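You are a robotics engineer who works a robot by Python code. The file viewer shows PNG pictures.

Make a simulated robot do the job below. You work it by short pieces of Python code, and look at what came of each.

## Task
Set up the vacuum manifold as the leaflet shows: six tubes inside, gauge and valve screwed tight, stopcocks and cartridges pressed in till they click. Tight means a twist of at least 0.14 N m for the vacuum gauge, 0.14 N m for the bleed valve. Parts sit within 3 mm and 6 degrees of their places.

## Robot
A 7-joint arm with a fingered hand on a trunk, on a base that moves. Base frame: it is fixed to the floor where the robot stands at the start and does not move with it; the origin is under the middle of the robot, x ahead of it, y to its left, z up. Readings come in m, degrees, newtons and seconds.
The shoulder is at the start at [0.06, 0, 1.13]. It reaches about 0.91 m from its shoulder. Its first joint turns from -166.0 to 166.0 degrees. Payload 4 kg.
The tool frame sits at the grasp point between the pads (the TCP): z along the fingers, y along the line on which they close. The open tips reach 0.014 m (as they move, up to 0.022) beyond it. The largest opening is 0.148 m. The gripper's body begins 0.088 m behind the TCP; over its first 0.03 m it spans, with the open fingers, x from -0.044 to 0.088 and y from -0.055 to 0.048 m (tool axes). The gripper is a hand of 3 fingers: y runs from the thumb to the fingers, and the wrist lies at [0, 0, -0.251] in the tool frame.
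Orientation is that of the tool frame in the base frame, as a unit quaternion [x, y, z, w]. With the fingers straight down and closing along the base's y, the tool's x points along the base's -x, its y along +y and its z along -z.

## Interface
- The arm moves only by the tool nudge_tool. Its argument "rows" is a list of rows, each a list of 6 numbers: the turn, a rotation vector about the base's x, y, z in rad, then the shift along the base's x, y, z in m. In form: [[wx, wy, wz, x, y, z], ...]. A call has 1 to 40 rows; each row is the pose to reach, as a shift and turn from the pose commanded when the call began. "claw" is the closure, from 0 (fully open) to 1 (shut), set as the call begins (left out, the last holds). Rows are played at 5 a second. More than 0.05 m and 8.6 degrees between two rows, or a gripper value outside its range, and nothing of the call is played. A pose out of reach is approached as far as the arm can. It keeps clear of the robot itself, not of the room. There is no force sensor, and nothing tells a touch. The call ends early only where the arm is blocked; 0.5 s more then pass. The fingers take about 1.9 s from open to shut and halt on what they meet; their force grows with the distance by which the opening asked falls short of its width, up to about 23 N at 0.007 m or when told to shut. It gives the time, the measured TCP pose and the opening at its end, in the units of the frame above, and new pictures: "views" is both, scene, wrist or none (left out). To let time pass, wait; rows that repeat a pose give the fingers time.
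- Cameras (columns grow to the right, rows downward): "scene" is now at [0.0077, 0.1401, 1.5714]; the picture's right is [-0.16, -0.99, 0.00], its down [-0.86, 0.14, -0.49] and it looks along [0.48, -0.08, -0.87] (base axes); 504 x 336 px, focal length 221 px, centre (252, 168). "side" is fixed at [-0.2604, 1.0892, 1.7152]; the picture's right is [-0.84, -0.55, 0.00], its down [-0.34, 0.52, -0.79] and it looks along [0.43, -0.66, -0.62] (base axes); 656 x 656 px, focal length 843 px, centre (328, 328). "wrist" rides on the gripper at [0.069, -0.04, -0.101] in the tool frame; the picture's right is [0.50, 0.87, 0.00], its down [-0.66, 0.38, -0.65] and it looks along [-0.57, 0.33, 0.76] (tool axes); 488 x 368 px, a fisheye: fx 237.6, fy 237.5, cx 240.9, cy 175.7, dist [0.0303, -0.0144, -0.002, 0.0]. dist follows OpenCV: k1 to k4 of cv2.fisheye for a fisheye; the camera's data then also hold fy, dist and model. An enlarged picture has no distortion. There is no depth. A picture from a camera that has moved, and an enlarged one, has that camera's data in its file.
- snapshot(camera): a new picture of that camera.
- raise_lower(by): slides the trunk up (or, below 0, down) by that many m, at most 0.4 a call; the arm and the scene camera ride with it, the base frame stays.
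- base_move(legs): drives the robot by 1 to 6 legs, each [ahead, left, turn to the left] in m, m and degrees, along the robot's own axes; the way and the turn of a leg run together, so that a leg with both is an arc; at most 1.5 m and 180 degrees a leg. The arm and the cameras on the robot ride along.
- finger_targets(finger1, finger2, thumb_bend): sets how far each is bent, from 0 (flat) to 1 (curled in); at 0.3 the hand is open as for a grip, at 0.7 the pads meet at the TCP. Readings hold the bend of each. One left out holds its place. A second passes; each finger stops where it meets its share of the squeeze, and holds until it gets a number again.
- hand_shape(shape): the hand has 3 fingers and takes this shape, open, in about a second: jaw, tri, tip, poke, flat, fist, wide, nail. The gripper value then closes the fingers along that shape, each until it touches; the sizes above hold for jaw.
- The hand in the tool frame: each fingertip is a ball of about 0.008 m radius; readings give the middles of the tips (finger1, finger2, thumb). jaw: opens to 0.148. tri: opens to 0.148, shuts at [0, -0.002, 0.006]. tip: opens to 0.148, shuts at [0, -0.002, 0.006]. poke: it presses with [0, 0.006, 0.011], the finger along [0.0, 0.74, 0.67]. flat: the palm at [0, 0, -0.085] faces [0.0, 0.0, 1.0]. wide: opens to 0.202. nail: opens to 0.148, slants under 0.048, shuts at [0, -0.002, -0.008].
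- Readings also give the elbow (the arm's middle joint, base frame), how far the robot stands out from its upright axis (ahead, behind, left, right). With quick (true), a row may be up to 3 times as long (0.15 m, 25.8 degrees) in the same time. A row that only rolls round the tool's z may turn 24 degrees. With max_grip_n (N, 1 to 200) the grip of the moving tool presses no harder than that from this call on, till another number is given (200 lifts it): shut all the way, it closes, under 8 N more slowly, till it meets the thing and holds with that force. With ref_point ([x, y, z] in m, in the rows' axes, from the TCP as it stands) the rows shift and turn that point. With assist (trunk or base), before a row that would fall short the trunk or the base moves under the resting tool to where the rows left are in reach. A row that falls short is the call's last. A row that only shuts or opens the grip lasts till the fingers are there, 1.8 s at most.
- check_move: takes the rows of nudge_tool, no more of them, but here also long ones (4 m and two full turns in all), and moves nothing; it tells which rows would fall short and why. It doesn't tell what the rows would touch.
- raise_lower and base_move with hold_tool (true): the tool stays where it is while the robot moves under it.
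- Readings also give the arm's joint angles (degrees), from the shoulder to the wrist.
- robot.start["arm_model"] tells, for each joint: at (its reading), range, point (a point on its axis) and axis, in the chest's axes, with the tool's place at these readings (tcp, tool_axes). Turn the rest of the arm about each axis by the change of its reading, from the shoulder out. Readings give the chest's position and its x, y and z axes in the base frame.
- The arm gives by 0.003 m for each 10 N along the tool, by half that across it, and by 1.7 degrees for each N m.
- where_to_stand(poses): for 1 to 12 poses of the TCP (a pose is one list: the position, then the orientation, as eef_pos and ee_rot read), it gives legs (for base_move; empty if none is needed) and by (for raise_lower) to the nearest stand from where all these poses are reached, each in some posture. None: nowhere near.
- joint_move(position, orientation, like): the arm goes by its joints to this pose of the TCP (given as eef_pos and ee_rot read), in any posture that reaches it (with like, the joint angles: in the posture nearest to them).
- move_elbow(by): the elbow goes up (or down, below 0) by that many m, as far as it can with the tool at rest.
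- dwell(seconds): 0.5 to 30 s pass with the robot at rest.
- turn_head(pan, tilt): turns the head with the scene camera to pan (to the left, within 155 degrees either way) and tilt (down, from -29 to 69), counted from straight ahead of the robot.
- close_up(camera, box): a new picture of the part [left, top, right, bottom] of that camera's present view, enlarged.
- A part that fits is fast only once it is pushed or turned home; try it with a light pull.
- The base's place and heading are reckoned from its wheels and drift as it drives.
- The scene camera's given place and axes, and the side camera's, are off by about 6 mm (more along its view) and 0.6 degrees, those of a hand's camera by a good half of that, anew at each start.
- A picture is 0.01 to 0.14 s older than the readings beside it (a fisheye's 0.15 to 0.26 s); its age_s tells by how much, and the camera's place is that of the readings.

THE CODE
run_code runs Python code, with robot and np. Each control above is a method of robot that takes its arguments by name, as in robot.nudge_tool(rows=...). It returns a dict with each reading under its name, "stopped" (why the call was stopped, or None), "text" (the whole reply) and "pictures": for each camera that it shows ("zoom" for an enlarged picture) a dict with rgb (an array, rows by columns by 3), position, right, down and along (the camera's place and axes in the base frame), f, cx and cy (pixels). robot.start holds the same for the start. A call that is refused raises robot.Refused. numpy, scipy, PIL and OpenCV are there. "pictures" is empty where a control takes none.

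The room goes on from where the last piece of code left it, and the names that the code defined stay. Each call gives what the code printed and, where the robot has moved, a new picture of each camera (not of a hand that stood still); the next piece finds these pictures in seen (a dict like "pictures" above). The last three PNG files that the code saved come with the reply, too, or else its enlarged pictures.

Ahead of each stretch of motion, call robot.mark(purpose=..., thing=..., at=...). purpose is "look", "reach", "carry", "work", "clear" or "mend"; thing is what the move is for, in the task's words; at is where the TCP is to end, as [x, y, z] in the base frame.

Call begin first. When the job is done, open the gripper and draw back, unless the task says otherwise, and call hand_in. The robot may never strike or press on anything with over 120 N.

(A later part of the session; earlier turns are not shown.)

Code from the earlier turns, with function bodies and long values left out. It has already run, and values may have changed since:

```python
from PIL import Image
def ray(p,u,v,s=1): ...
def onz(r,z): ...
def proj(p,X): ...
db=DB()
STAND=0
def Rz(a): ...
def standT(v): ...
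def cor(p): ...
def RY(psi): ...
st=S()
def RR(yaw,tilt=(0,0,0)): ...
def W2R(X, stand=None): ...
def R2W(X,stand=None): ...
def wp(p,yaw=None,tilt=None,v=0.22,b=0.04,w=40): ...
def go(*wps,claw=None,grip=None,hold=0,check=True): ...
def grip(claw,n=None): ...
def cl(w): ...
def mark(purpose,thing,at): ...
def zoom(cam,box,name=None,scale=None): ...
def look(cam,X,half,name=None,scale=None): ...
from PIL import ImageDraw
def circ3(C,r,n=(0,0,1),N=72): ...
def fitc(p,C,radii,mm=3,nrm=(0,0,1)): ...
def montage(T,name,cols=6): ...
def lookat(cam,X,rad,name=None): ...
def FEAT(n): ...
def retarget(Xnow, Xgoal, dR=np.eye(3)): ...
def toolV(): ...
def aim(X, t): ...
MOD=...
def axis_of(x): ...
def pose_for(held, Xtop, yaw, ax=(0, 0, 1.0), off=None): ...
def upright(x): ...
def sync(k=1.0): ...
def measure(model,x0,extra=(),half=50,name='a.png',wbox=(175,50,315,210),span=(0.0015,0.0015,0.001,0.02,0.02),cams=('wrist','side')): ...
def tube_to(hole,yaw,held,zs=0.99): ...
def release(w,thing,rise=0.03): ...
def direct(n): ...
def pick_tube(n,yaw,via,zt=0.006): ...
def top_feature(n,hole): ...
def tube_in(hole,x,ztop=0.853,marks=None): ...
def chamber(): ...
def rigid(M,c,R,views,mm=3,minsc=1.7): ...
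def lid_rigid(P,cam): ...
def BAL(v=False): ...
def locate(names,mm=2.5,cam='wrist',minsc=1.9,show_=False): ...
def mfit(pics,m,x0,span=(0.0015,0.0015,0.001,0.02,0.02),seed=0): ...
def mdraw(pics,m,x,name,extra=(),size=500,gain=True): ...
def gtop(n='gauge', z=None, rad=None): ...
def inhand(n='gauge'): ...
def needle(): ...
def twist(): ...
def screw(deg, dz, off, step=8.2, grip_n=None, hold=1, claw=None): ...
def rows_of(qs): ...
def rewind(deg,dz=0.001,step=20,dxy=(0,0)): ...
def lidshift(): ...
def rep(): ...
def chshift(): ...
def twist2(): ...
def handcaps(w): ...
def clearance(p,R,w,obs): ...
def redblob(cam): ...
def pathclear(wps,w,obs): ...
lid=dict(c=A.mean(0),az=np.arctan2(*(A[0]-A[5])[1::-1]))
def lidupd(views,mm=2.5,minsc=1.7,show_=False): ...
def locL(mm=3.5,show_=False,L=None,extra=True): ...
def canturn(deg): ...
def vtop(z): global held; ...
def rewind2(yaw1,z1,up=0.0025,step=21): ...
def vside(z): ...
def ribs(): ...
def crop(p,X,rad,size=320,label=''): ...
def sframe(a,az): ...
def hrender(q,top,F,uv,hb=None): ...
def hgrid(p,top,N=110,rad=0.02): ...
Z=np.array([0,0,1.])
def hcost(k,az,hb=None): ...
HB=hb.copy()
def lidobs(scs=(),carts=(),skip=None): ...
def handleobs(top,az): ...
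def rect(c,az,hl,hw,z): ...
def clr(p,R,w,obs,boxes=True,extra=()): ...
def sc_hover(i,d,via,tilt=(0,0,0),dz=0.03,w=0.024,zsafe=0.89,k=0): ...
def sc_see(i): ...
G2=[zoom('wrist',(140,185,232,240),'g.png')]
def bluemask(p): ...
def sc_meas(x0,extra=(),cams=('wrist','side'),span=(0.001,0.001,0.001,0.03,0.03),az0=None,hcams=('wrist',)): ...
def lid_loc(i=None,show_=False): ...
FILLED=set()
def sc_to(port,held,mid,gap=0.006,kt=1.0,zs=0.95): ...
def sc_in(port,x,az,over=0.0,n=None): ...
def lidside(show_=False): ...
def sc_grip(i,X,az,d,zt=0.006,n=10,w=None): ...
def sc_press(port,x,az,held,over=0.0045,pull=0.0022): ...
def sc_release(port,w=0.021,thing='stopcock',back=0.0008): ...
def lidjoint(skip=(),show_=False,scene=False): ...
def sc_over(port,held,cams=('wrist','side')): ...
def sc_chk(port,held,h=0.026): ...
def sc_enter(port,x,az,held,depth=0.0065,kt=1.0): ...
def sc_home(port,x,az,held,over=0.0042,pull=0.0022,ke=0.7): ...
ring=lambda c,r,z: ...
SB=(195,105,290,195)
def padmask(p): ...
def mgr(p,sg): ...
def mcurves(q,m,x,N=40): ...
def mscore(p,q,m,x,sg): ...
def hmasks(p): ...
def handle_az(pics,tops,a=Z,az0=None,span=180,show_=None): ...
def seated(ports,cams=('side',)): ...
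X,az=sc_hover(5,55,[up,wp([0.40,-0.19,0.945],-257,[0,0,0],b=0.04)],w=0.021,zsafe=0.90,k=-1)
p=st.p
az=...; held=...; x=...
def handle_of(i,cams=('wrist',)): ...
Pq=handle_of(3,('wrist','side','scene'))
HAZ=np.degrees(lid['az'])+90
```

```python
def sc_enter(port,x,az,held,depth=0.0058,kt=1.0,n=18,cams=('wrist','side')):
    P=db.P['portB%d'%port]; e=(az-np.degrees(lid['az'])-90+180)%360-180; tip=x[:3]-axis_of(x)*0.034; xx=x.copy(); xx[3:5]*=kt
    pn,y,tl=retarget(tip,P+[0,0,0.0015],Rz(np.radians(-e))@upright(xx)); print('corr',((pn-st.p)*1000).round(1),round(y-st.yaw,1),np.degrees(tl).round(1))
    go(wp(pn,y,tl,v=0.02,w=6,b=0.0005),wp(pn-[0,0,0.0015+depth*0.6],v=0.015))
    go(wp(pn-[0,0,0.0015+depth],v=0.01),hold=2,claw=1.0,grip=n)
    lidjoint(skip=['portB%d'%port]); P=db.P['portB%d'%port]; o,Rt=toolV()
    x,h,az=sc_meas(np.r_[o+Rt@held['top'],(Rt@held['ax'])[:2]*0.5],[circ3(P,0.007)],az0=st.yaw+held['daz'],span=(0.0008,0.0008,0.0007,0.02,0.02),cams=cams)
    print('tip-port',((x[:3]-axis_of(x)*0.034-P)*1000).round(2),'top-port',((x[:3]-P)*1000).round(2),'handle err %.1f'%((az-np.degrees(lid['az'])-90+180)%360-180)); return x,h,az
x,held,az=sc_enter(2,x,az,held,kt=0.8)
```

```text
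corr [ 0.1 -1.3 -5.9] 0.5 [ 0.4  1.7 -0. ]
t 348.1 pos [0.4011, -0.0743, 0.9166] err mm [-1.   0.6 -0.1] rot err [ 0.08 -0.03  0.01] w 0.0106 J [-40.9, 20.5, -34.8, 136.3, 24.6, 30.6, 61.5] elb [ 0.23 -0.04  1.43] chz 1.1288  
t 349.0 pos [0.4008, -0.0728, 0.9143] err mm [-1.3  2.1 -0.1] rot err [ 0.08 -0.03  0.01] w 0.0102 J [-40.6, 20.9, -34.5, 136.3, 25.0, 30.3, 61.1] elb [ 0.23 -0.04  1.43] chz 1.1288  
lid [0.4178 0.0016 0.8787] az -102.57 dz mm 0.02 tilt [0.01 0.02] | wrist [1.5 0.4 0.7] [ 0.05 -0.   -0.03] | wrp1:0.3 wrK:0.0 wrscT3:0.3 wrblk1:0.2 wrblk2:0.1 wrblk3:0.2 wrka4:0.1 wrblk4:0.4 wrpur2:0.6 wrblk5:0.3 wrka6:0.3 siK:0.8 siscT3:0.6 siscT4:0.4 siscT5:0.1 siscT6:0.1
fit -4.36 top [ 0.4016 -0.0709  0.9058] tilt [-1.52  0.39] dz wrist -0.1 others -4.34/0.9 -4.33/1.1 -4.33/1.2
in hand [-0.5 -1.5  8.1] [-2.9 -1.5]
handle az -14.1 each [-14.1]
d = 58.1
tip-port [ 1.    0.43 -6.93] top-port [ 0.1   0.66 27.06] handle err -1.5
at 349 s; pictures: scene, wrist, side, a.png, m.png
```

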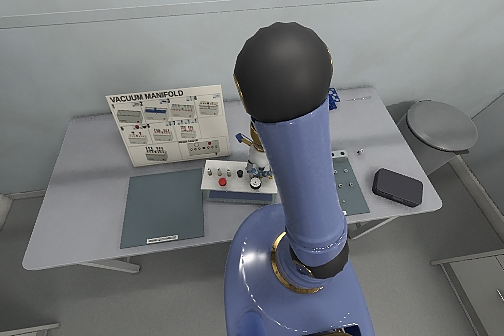

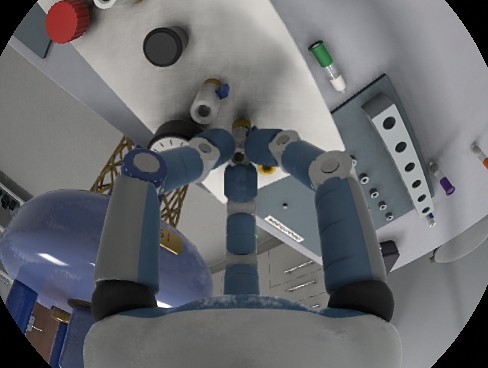

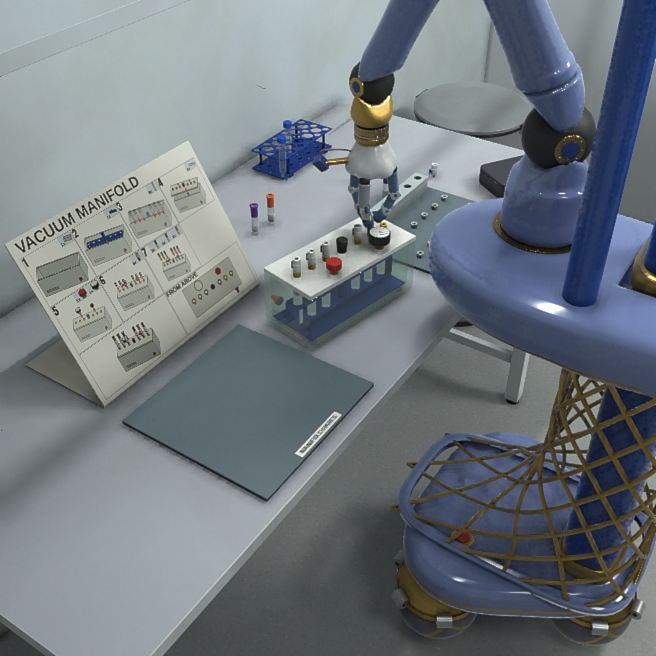

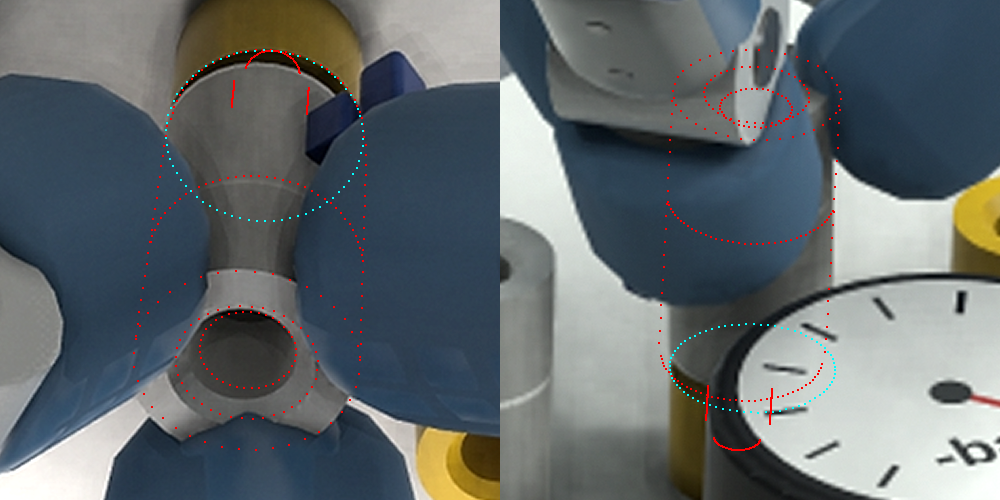

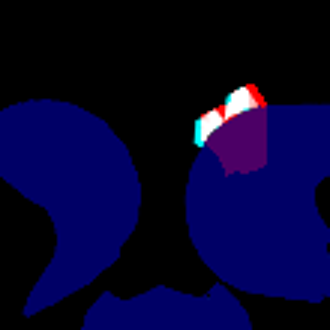

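```python
def sc_inport(port,h0=0.0275,cams=('wrist',)):
    # the tip is in the bore: only the height and a small lean about the port's mouth are free
    P=db.P['portB%d'%port]; pics=[zoom('wrist',SB)]+([look('side',P+[0,0,0.013],20)] if 'side' in cams else []); qs=[cor(p) for p in pics]
    m=dict(MOD['sc']); m['circ']=[c for c in m['circ'] if c[1]<0.02]; m['sil']=m['sil'][:1]; best=[]
    def X(y): a=np.r_[y[1:3],1.]; return np.r_[P+a*(y[0]+0.003)-[0,0,0.003],y[1:3]]
    for y in [np.array([h,a,b]) for h in h0+np.arange(-0.0015,0.0016,0.0003) for a in np.arange(-0.04,0.041,0.01) for b in np.arange(-0.04,0.041,0.01)]:
        best.append((-sum(mscore(p,q,m,X(y),1.5) for p,q in zip(pics,qs))+0.03*((y[0]-h0)/0.001)**2+0.03*((y[1:]/0.02)**2).sum(),y))
    y=min(best,key=lambda t:t[0])[1]; x=X(y); st.dzw=0; mdraw(pics,MOD['sc'],x,'a.png',[circ3(P,0.007)]); az=handle_az(pics[:1],[x[:3]],axis_of(x),np.degrees(lid['az'])+90,20,'m.png')
    print('top-port',((x[:3]-P)*1000).round(2),'lean',np.degrees(x[3:]).round(1),'handle err %.1f'%(az-np.degrees(lid['az'])-90)); return x,az
x,az=sc_inport(2,cams=('wrist','side'))
```

```text
handle az -11.8 each [-11.8]
top-port [ 0.    0.91 27.5 ] lean [0.  1.7] handle err 0.8
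at 349 s; pictures: a.png, m.png
```

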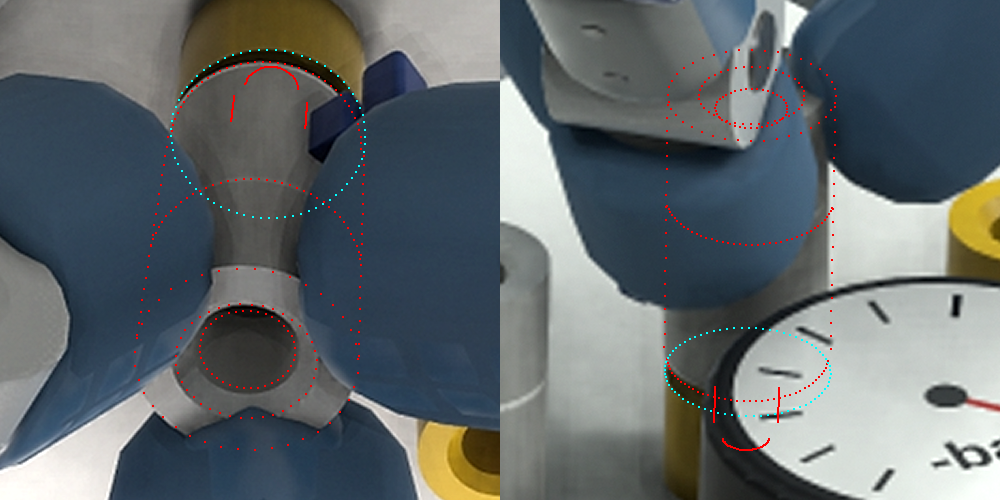

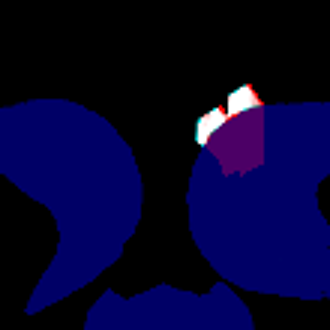

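```python
def sc_home(port,x,az,held,over=0.0057,pull=0.0022,ke=0.8,n=18):
    P=db.P['portB%d'%port]; e=(az-np.degrees(lid['az'])-90+180)%360-180; d=x[:3]-P; short=d[2]-0.026
    pn,y,tl=retarget(x[:3],P+[0.3*d[0],0.3*d[1],0.026],Rz(np.radians(-e*ke if abs(e)>1.2 else 0))); mark('work','stopcock',pn)
    go(wp(pn+[0,0,short*0.7],y,tl,v=0.008,w=8,b=0.0003),wp(pn-[0,0,over],v=0.009),hold=1,claw=1.0,grip=n)
    T=[crop(look('side',P+[0,0,0.008],20),P+[0,0,0.008],0.026,480,'pressed'),crop(zoom('wrist',SB),P+[0,0,0.008],0.026,480,'pressed')]; e=np.array(st.r['eef_pos'])-st.p; print('give under the press mm',(e*1000).round(1))
    go(wp(st.p+[0,0,over+pull],v=0.012),hold=2,claw=1.0,grip=1.5)
    FILLED.add('portB%d'%port); lidjoint(); r=sc_inport(port,0.0265,('wrist','side')); o,Rt=toolV(); print('in hand',(Rt.T@(r[0][:3]-o)*1000).round(1))
    T+=[crop(look('side',P+[0,0,0.008],20),P+[0,0,0.008],0.026,480,'pulled'),crop(zoom('wrist',SB),P+[0,0,0.008],0.026,480,'pulled')]; montage([T[0],T[2],T[1],T[3]],'s.png',2); return r
x,az=sc_home(2,x,az,held,pull=0.0018)
```

```text
t 350.3 pos [0.401, -0.0746, 0.9111] err mm [-1.   0.9  3.9] rot err [ 0.1  -0.14 -0.12] w 0.0113 J [-39.6, 21.6, -33.7, 136.4, 26.1, 29.4, 60.0] elb [ 0.23 -0.04  1.44] chz 1.1304  
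give under the press mm [-1.   0.9  3.9]
t 352.0 pos [0.4014, -0.0743, 0.913] err mm [-0.6  1.2 -1.7] rot err [-0.04  0.07  0.01] w 0.0092 J [-40.4, 20.9, -34.4, 136.4, 25.0, 30.1, 61.0] elb [ 0.23 -0.04  1.43] chz 1.1287  
lid [0.4181 0.0018 0.8788] az -102.47 dz mm 0.09 tilt [-0.02  0.01] | wrist [ 0.3  0.3 -0.1] [-0.01  0.05  0.01] | wrp1:0.3 wrK:0.6 wrscT3:0.6 wrblk1:0.5 wrblk2:0.4 wrblk3:0.2 wrblk4:0.2 wrpur2:0.2 wrblk5:0.1 wrka6:0.8 wrblk6:0.6 siK:0.8 siscT3:0.5 siscT4:0.4 siscT5:0.1 siscT6:0.2
handle az -10.2 each [-10.2]
top-port [ 0.   0.  26.2] lean [0. 0.] handle err 2.2
in hand [-0.4 -1.1  9. ]
at 352 s; pictures: scene, wrist, side, a.png, m.png, s.png
```

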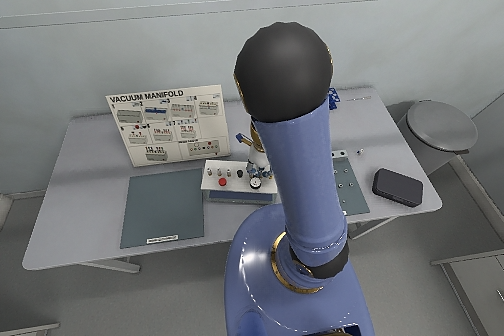

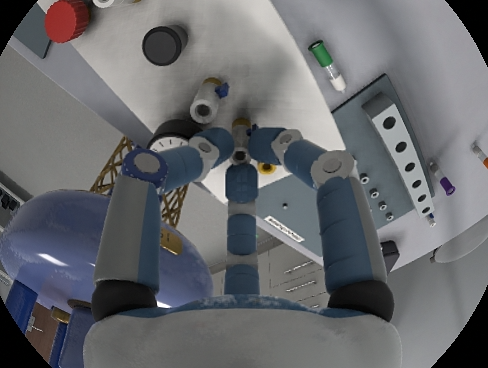

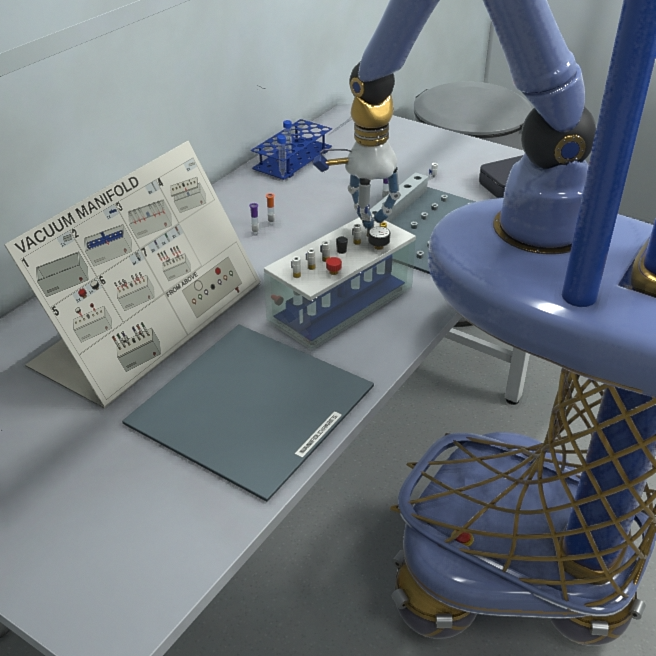

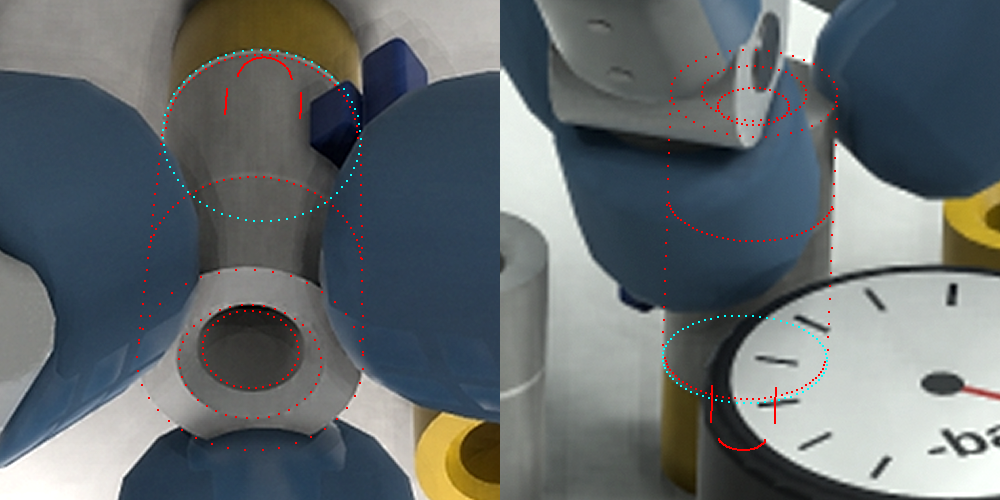

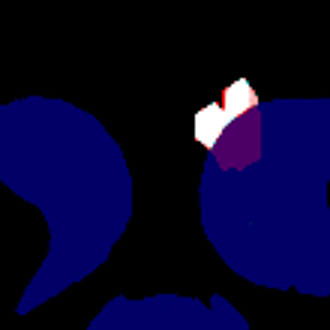

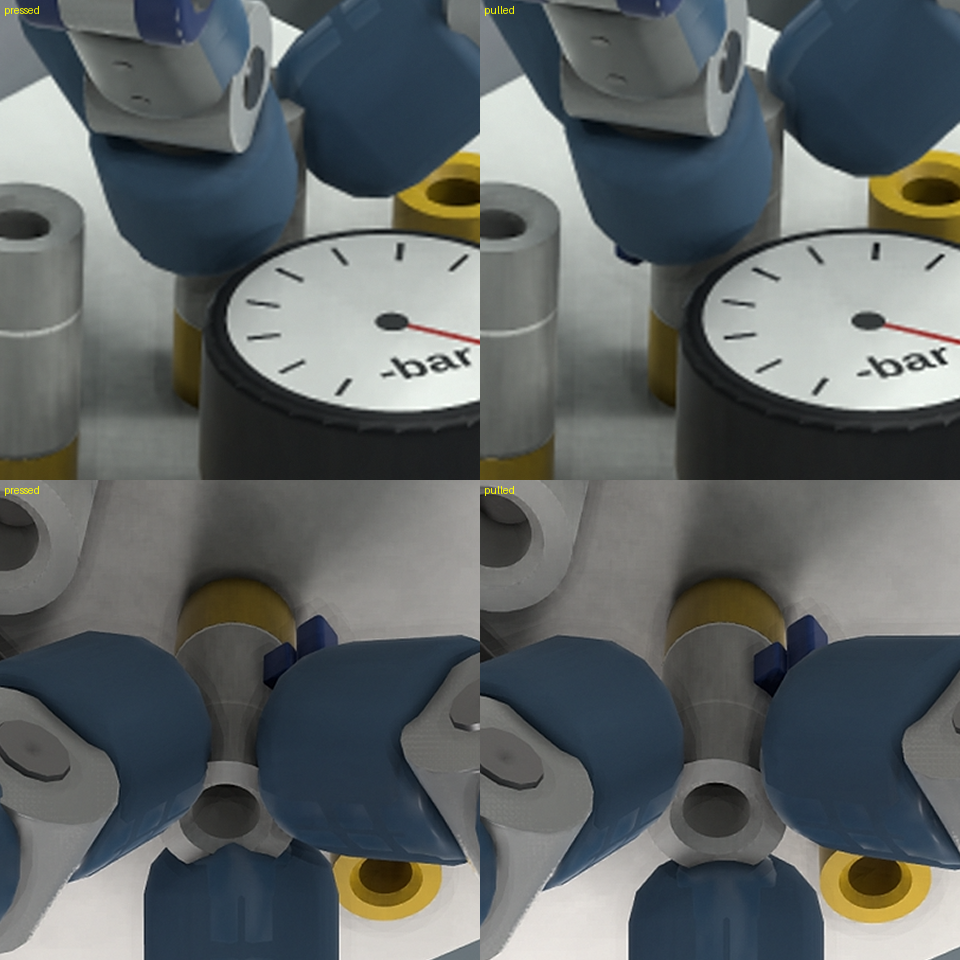

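```python
up=sc_release(2,w=0.0205,back=0.0); X=db.P['scT3']; pn=W2R(X); mark('mend','stopcock',pn+[0,0,0.0085])
go(wp(st.p+[0,0,0.024],v=0.08,b=0.006),wp(pn+[0,0,0.031],-161.5,[0,0,0],v=0.08),hold=2)
lidjoint(); X=db.P['scT3']; handle_of(3); handle_of(2,('side',)); pn=aim(X,[0,0,0.0085]); o,Rt=toolV(); print((pn-st.p)*1000)
O=lidobs([2,3,4,5,6],skip=3); print([(y,[round(clr(X+[0,0,0.0085],RY(y+0.6),w,O,False)[0]*1000,1) for w in (0.010,0.020)]) for y in (-164,-161.5,-158.5,-155.5,-153)])
```

```text
t 353.3 pos [0.4015, -0.0747, 0.9139] err mm [-0.5  0.8 -0.8] rot err [0.07 0.09 0.01] w 0.0204 J [-40.4, 20.8, -34.5, 136.3, 25.0, 30.2, 61.1] elb [ 0.23 -0.04  1.43] chz 1.1287  
t 354.7 pos [0.4097, -0.0391, 0.9376] err mm [0.7 0.6 1.8] rot err [ 0.09  0.13 -0.08] w 0.0201 J [-47.8, 18.1, -35.4, 133.9, 19.6, 33.0, 68.2] elb [ 0.21 -0.04  1.44] chz 1.1287  
lid [0.418  0.002  0.8789] az -102.45 dz mm 0.18 tilt [0. 0.] | wrist [ 0.2 -0.7  1.5] [-0.06  0.07  0.06] | wrp1:0.3 wrK:1.5 wrscT2:0.6 wrscT3:1.8 wrblk1:0.1 wrblk2:0.2 wrkb2:0.3 wrblk3:0.2 wrblk4:0.3 wrpur2:0.2 wrblk5:0.3 sip1:0.2 siK:0.6 siscT4:0.3 siscT5:0.1 siscT6:0.2
handle az -16.2 each [-16.2]
port 3 top off [[-0.3, -0.4, 0.0]] handle err -3.8
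handle az -13.5 each [-13.5]
port 2 top off [[0.0, 0.0, 0.0]] handle err -1.0
[ -0.2258   0.1506 -22.5447]
[(-164, [np.float64(0.4), np.float64(-1.6)]), (-161.5, [np.float64(1.0), np.float64(-0.9)]), (-158.5, [np.float64(1.4), np.float64(0.0)]), (-155.5, [np.float64(0.4), np.float64(-1.1)]), (-153, [np.float64(-0.4), np.float64(-2.0)])]
at 355 s; pictures: scene, wrist, side, m.png
```

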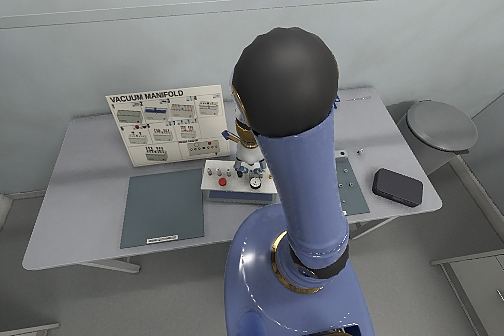

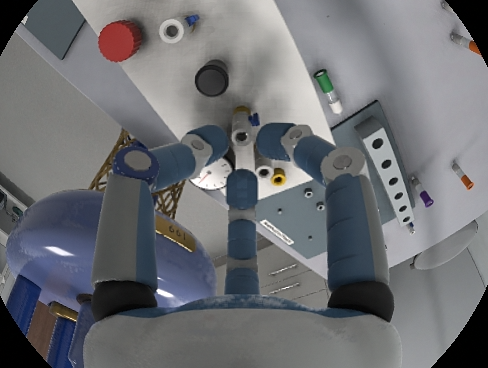

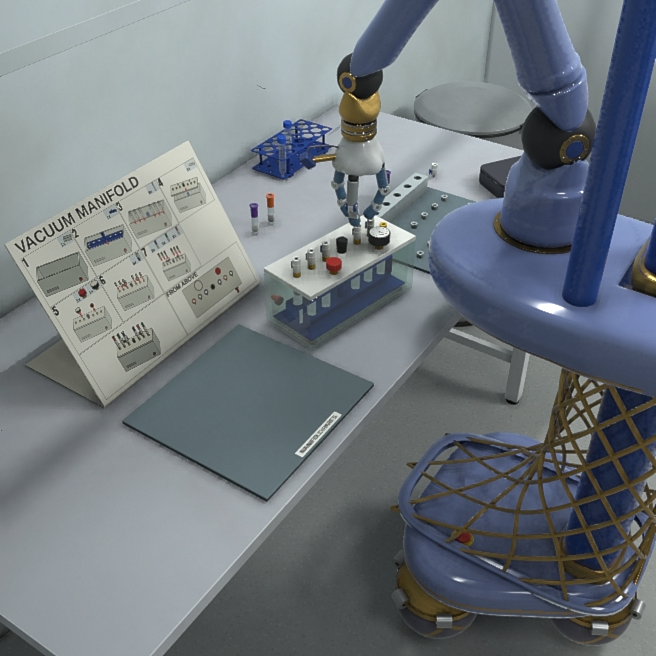

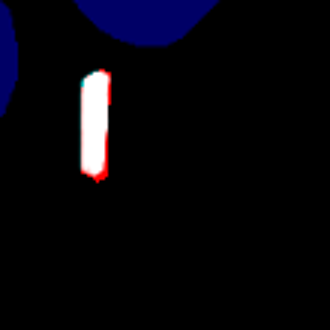

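```python
def lever_lines(top,az,hb=None):
    hb=(HB if hb is None else hb)/1000; F=sframe(Z,az); out=[]
    r0,r1,hw,z0,z1=hb[5:]; C=lambda r,s,z:top+F@np.array([r,s*hw,-z])
    for z in (z0,z1):
        K=[C(r0,-1,z),C(r1,-1,z),C(r1,1,z),C(r0,1,z)]; out+=[np.linspace(K[i],K[(i+1)%4],8) for i in range(4)]
    out+=[np.linspace(C(r,s,z0),C(r,s,z1),16) for r in (r0,r1) for s in(-1,1)]; return out
T=[]
for i in (3,4):
    X=db.P['scT%d'%i]; p=lookat('wrist',X-[0,0,0.010],0.02); uv,sc=fitc(p,X,FEAT('sc1'),1.5); t=onz(ray(cor(p),*uv),X[2]); print(i,(t-X)*1000,sc)
    q=cor(p); c=proj(q,t+sframe(Z,-13)@np.array([0.006,0,-0.010]))[0]; r=q['f']*0.016/np.linalg.norm(t-q['position']); S_=800/(2*r)
    im=Image.fromarray(np.clip(p['rgb']*1.5,0,255).astype(np.uint8)).transform((800,800),Image.EXTENT,(c[0]-r,c[1]-r,c[0]+r,c[1]+r),Image.BICUBIC); d=ImageDraw.Draw(im)
    for L,col in [(lever_lines(t,-12.5),(0,255,0)),(lever_lines(t,-18.5),(255,0,0)),([circ3(t,0.007),circ3(t-[0,0,0.026],0.007)],(255,255,0))]:
        for u,v in (proj(q,np.concatenate(L))-(c-r))*S_: d.rectangle([u-1,v-1,u+1,v+1],fill=col)
    T.append(im); handle_az([p],[t],Z,-13,16)
montage(T,'m.png',2)
```

```text
3 [-0.2931 -0.3724  0.    ] 1.7976149318612447
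handle az -16.2 each [-16.2]
4 [-0.0477 -0.2309  0.    ] 1.9120067744781362
handle az -12.2 each [-12.2]
at 355 s; pictures: m.png
```

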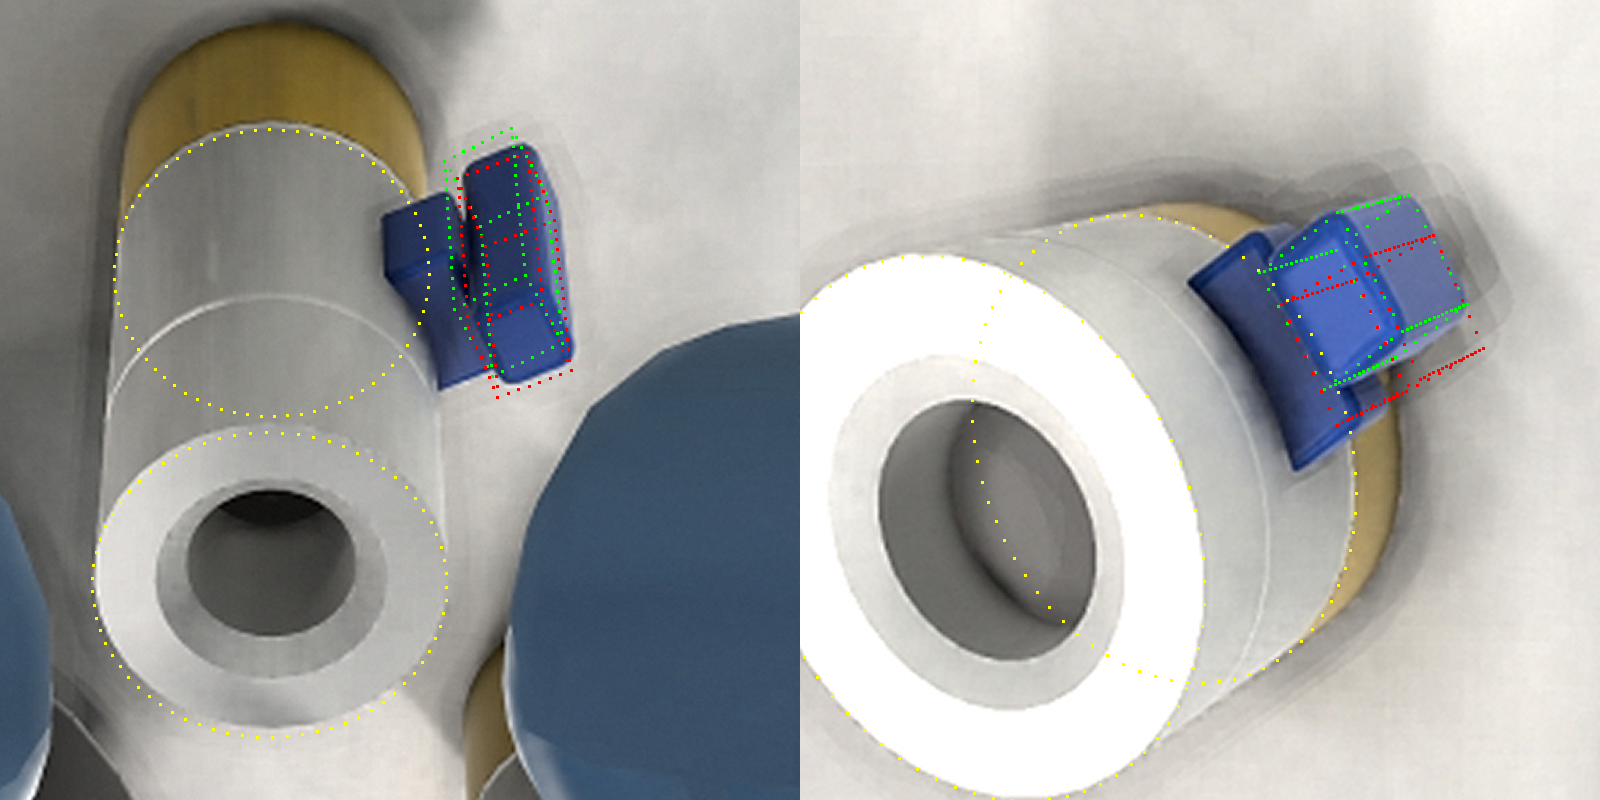

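```python
pn=aim(db.P['scT3'],[0,0,0.0088]); pn[2]=max(pn[2],W2R(db.P['scT3'])[2]+0.0082)
go(wp(pn+[0,0,0.012],v=0.05,b=0.004),wp(pn,v=0.03)); grip(1.0,10); lidjoint(skip=['scT3']); x,az=sc_inport(3,0.026); o,Rt=toolV(); off=Rt.T@(x[:3]-o); print(off*1000)
mark('work','stopcock',st.p); screw(-7,0,np.r_[off[:2],0]*0,step=2,hold=2)
lidjoint(skip=['scT3']); x,az=sc_inport(3,0.026); print(st.r['fingertips'])
```

```text
t 355.9 pos [0.4097, -0.0392, 0.9146] err mm [1.  0.3 1. ] rot err [ 0.19  0.26 -0.08] w 0.0201 J [-46.8, 22.0, -34.7, 134.6, 25.9, 29.8, 62.3] elb [ 0.22 -0.03  1.43] chz 1.1287  
t 357.1 pos [0.4083, -0.0393, 0.9142] err mm [-0.4  0.2  0.6] rot err [ 0.19  0.26 -0.08] w 0.0112 J [-46.8, 22.0, -34.6, 134.6, 26.0, 29.7, 62.3] elb [ 0.22 -0.03  1.43] chz 1.1286  
lid [0.418  0.0017 0.8787] az -102.46 dz mm 0.02 tilt [0.   0.01] | wrist [ 0.9 -0.5  0.3] [ 0.05 -0.02 -0.02] | wrp1:0.5 wrK:1.0 wrscT2:0.8 wrscT4:0.5 wrblk1:0.2 wrblk2:0.1 wrblk3:0.2 wrblk4:0.2 wrpur2:0.4 wrblk5:0.2 sip1:0.7 siK:0.5 siscT4:0.5 siscT5:0.0 siscT6:0.4
handle az -18.7 each [-18.7]
top-port [ 0.   0.  26.3] lean [0. 0.] handle err -6.2
[-0.1635  0.2173  8.5792]
t 358.6 pos [0.4093, -0.0386, 0.9124] err mm [ 0.6  0.9 -1.2] rot err [0.17 0.27 0.04] w 0.0116 J [-45.4, 21.7, -32.8, 134.7, 24.5, 29.3, 56.8] elb [ 0.22 -0.03  1.43] chz 1.1287  
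lid [0.4179 0.0015 0.8788] az -102.47 dz mm 0.10 tilt [0.01 0.  ] | wrist [-0.6  0.4 -0.1] [ 0.01 -0.07  0.03] | wrp1:0.7 wrK:1.2 wrscT2:0.5 wrscT4:0.4 wrblk1:0.0 wrkb2:0.3 wrblk2:0.0 wrkb3:0.1 wrblk3:0.2 wrkb4:0.3 wrblk4:0.4 wrpur2:0.1 sip1:0.4 siK:0.7 siscT4:0.2 siscT5:0.2 siscT6:0.5
handle az -38.5 each [-38.5]
top-port [-0.29  0.   26.3 ] lean [-0.6  0. ] handle err -26.0
[[0.0102, 0.007, 0.0051], [-0.0112, 0.0059, 0.0056], [-0.0004, -0.0116, 0.0059]]
at 359 s; pictures: scene, wrist, side, a.png, m.png
```

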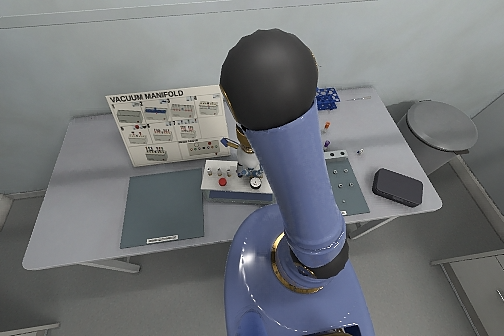

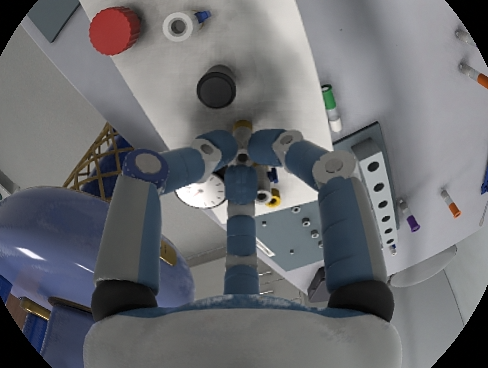

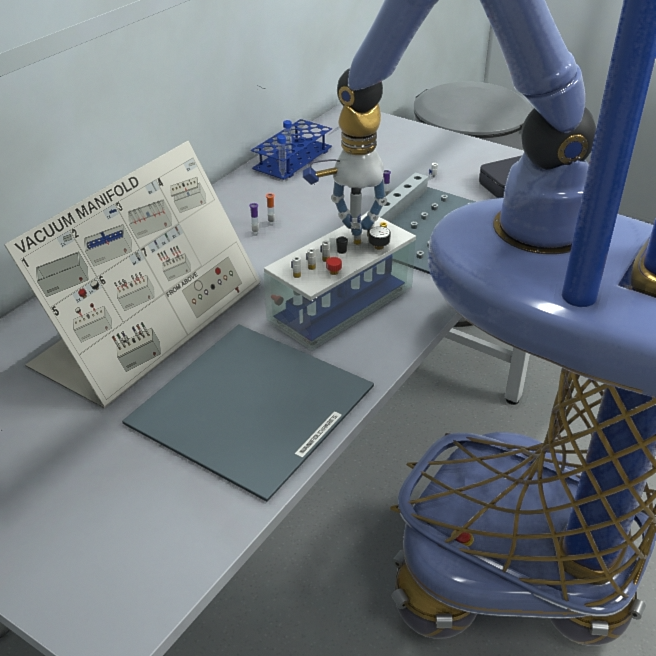

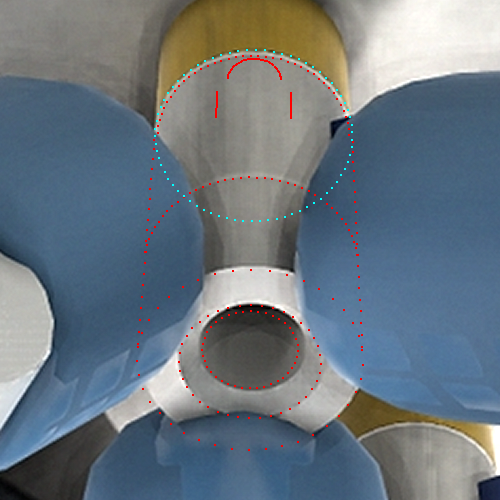

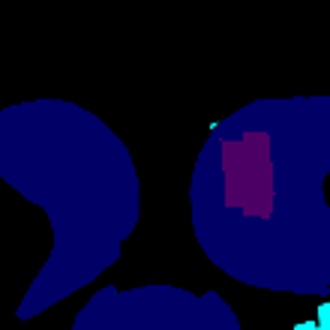

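```python
def stem_lines(top,az):
    F=sframe(Z,az); hw=HB[2]/1000; r0=np.sqrt(0.007**2-hw**2); C=lambda r,s,z:top+F@np.array([r,s*hw,-z/1000])
    return [np.linspace(C(r0,1,HB[3]),C(r0,1,HB[4]),20),np.linspace(C(r0,1,HB[4]),C(HB[1]/1000,1,HB[4]),10)]
def hover_img(p,t,azs,rad=0.016,size=800,gain=1.5):
    q=cor(p); c=proj(q,t+sframe(Z,-13)@np.array([0.004,0,-0.014]))[0]; r=q['f']*rad/((t-q['position'])@q['along']); S_=size/(2*r)
    im=Image.fromarray(np.clip(p['rgb']*gain,0,255).astype(np.uint8)).transform((size,size),Image.EXTENT,(c[0]-r,c[1]-r,c[0]+r,c[1]+r),Image.BICUBIC); d=ImageDraw.Draw(im)
    for L,col in [(stem_lines(t,azs[0])+lever_lines(t,azs[0]),(0,255,0)),(stem_lines(t,azs[1])+lever_lines(t,azs[1]),(255,0,0)),([circ3(t,0.007),circ3(t-[0,0,0.026],0.007)],(255,255,0))]:
        for u,v in (proj(q,np.concatenate(L))-(c-r))*S_: d.rectangle([u-.5,v-.5,u+.5,v+.5],fill=col)
    return im
t=db.P['scT3']; montage([hover_img(zoom('wrist',(220,112,270,162)),t,(-12,-18)),hover_img(look('side',t-[0,0,0.013],14),t,(-12,-18),0.02)],'m.png',2)
```

```text
at 359 s; pictures: m.png
```

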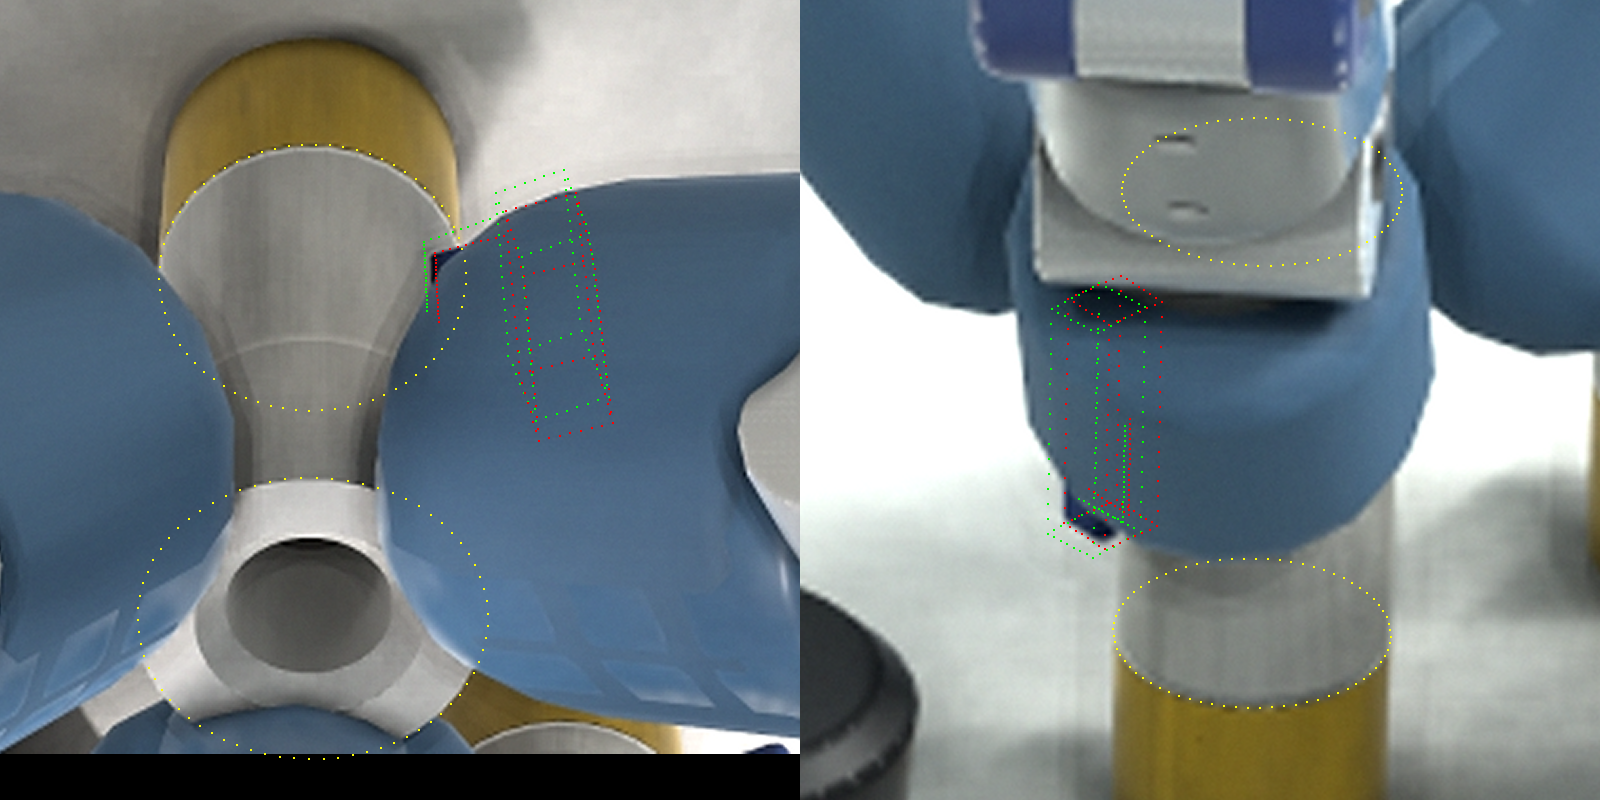

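```python
mark('clear','stopcock',st.p+[0,0,0.04]); go(wp(st.p+[0,0,0.0005],-158.5,v=0.01,w=10),claw=cl(0.0205),grip=200)
print([(d,round(c[0]*1000,1),c[1]) for d in (-20,-15,-10,-5) for c in [clr(db.P['portB1']+[0,0,0.026+0.005],RY(HAZ-210+d),0.02,lidobs([2,3,4,5,6],skip=1))]])
p=st.p
X,az=sc_hover(2,-9,[wp(p+[0,0,0.04],v=0.1,b=0.012),wp([0.45,-0.25,0.95],-165,[0,0,0],b=0.05)],w=0.0205,zsafe=0.90)
lidjoint(scene=True); seated([2,3,4,5,6])
```

```text
t 359.7 pos [0.4092, -0.0374, 0.9138] err mm [ 0.5  2.1 -0.3] rot err [ 0.07  0.25 -0.18] w 0.0193 J [-46.4, 21.8, -33.9, 134.6, 25.0, 29.7, 60.4] elb [ 0.23 -0.03  1.43] chz 1.1286  
[(-20, np.float64(10.1), 'p2'), (-15, np.float64(8.1), 'p2'), (-10, np.float64(5.8), 'p2'), (-5, np.float64(3.5), 'p2')]
t 364.0 pos [0.4975, -0.5415, 0.8109] err mm [-0.5  1.3  0.1] rot err [-0.12  0.11  0.15] w 0.0212 J [28.7, 66.6, -31.4, 70.6, 36.6, 52.6, 16.2] elb [ 0.37 -0.3   1.24] chz 1.1285  
locate [ 0.23 -0.19  0.13] [-0.   -0.06 -0.04] sc2:0.4 blk6:0.4 ka6:0.4 blk5:0.2 kb6:0.1 kb5:0.0 ka4:0.1 kb4:0.5 rejected []
BA rms 0.41 n 820 big: []
stand 1 [-0.6  0.4] 0.12; stand 2 [-0.3  0.7] 0.22; stand 3 [ 0.8 -2.6] 0.43; stand 4 [ 0.3 -1.7] 0.58; frame off [ 0.1 -0.1  0.1] [-0.   -0.04 -0.04]
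sc2 direct-map [-0.  -0.1  0. ] score 2.1
in tool [-0.1  0.5 29.9]
handle az 46.8 each [46.8]
lid [0.4176 0.0015 0.8792] az -102.50 dz mm 0.49 tilt [-0.01  0.02] | wrist [ 0.1 -0.2  0.1] [-0.01 -0.04 -0.05] | wrsc2:0.4 wrblk6:0.1 wrka6:0.1 wrblk5:0.3 wrkb6:0.1 wrkb5:0.1 wrka4:0.1 wrkb4:0.4 sip1:0.3 siK:0.8 siscT2:0.9 siscT3:0.4 siscT4:0.4 siscT5:0.2 siscT6:0.0 scp1:0.3 scK:1.1 scscT2:0.4 scscT3:0.2 scscT4:0.2 scscT5:0.3 scscT6:0.5 scblk1:0.1 scblk2:0.4 scblk3:0.4 scka1:0.2 scka2:0.4 sckb1:0.1 sckb2:0.9
2 [-0.  -0.1  0. ] handle az -10.3 each [-10.3]
3 [-0.  -0.2  0. ] handle az -18.3 each [-18.3]
4 [0. 0. 0.] handle az -14.5 each [-14.5]
5 [-0.  -0.1  0. ] handle az -12.0 each [-12.]
6 [-0.  0.  0.] handle az -12.8 each [-12.8]
at 364 s; pictures: scene, wrist, side, m.png, a.png, s.png
```

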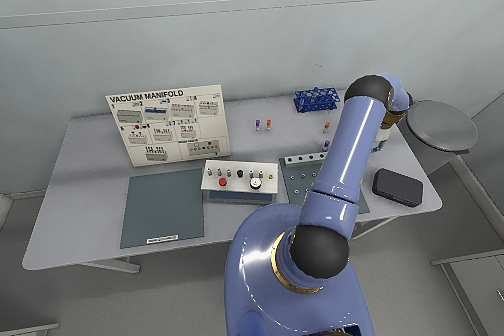

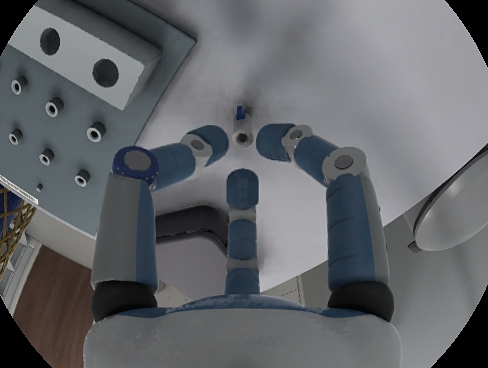

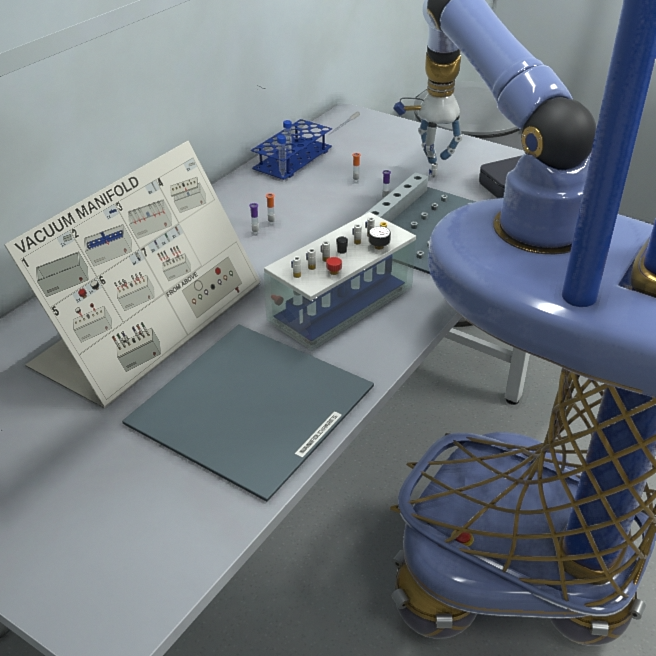

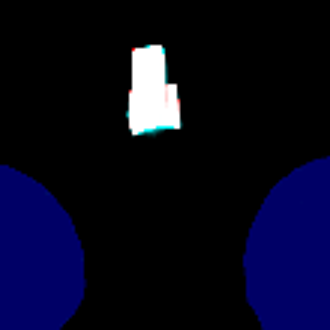

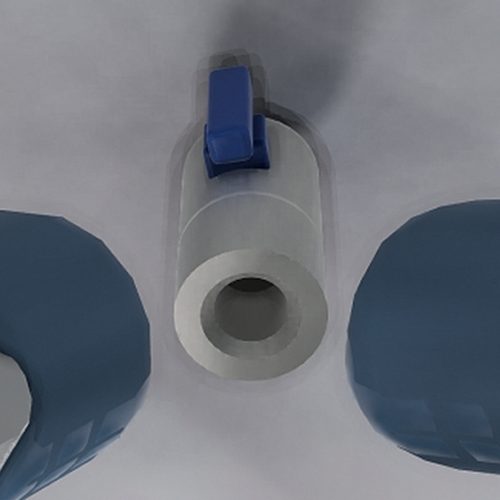

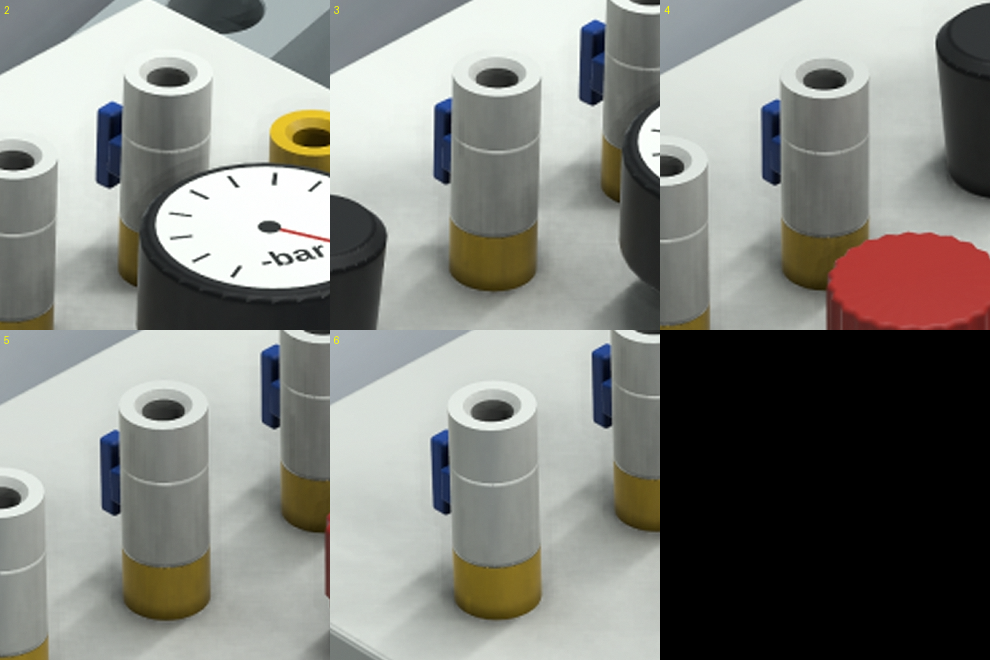

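```python
x,held,az=sc_grip(2,X,az,None,zt=0.0072,w=0.025)
assert 0.004<held['top'][2]<0.0095 and st.r['width']>0.006
p=st.p
x,held,az=sc_to(1,held,[wp([p[0],p[1],0.86],v=0.12,b=0.025),wp([p[0]-0.04,p[1]+0.16,0.955],-200,b=0.07)],kt=0.7,zs=0.955)
```

```text
to [ -0.1  -0.6 -22.6] 0.0
t 365.0 pos [0.4983, -0.5439, 0.7882] err mm [ 0.4 -0.5 -0. ] rot err [-0.24  0.1   0.15] w 0.0262 J [29.3, 69.2, -30.4, 69.3, 37.2, 51.0, 16.2] elb [ 0.37 -0.3   1.22] chz 1.1285  
t 366.2 pos [0.4982, -0.5438, 0.7883] err mm [ 0.3 -0.4  0.1] rot err [-0.24  0.1   0.15] w 0.0113 J [29.3, 69.2, -30.4, 69.4, 37.2, 50.9, 16.2] elb [ 0.37 -0.3   1.22] chz 1.1285  
(array([ 0.0006, -0.0001]), np.float64(0.01185102865431053))
locate [-0.57 -0.37  0.06] [ 0.04  0.07 -0.01] blk6:0.4 ka6:0.1 blk5:0.3 kb6:0.2 kb5:0.4 rejected []
fit -4.44 top [ 0.504  -0.5397  0.7816] tilt [-0.18  0.6 ] dz wrist -0.6 others -4.42/0.3 -4.39/0.3 -4.38/0.4
in hand [0.  0.7 6.7] [-0.2 -0.4]
handle az 48.5 each [48.5]
d = -12.0
t 370.2 pos [0.3927, -0.1072, 0.9243] err mm [-0.2  0.5 -1.6] rot err [ 0.06  0.36 -0.01] w 0.0122 J [-56.5, 24.5, -59.1, 139.6, 40.3, 34.1, 108.8] elb [ 0.22 -0.01  1.43] chz 1.1286  
lid [0.4178 0.0011 0.879 ] az -102.51 dz mm 0.26 tilt [-0.03  0.01] | wrist [ 0.2 -0.4  0.2] [-0.03  0.02  0.01] | wrK:0.0 wrscT4:0.3 wrscT5:0.0 wrscT6:0.0 wrkb1:0.7 wrka1:0.2 wrgre1:0.1 wrkb2:0.4 wrkb3:0.4 wrkb4:0.4 siK:1.0 siscT2:0.4 siscT3:0.5 siscT4:0.2 siscT5:0.1 siscT6:0.4
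fit -4.58 top [ 0.3952 -0.1064  0.9192] tilt [-0.51 -1.23] dz wrist -0.6 others -4.58/0.5 -4.50/0.9 -4.29/1.8
in hand [1.4 0.4 5.1] [0.3 1. ]
handle az -10.5 each [-10.5]
d = -14.0
tip-port [1.54 0.5  6.22] top-port [ 1.24 -0.23 40.21] handle err 2.0
at 370 s; pictures: scene, wrist, side, a.png, m.png
```

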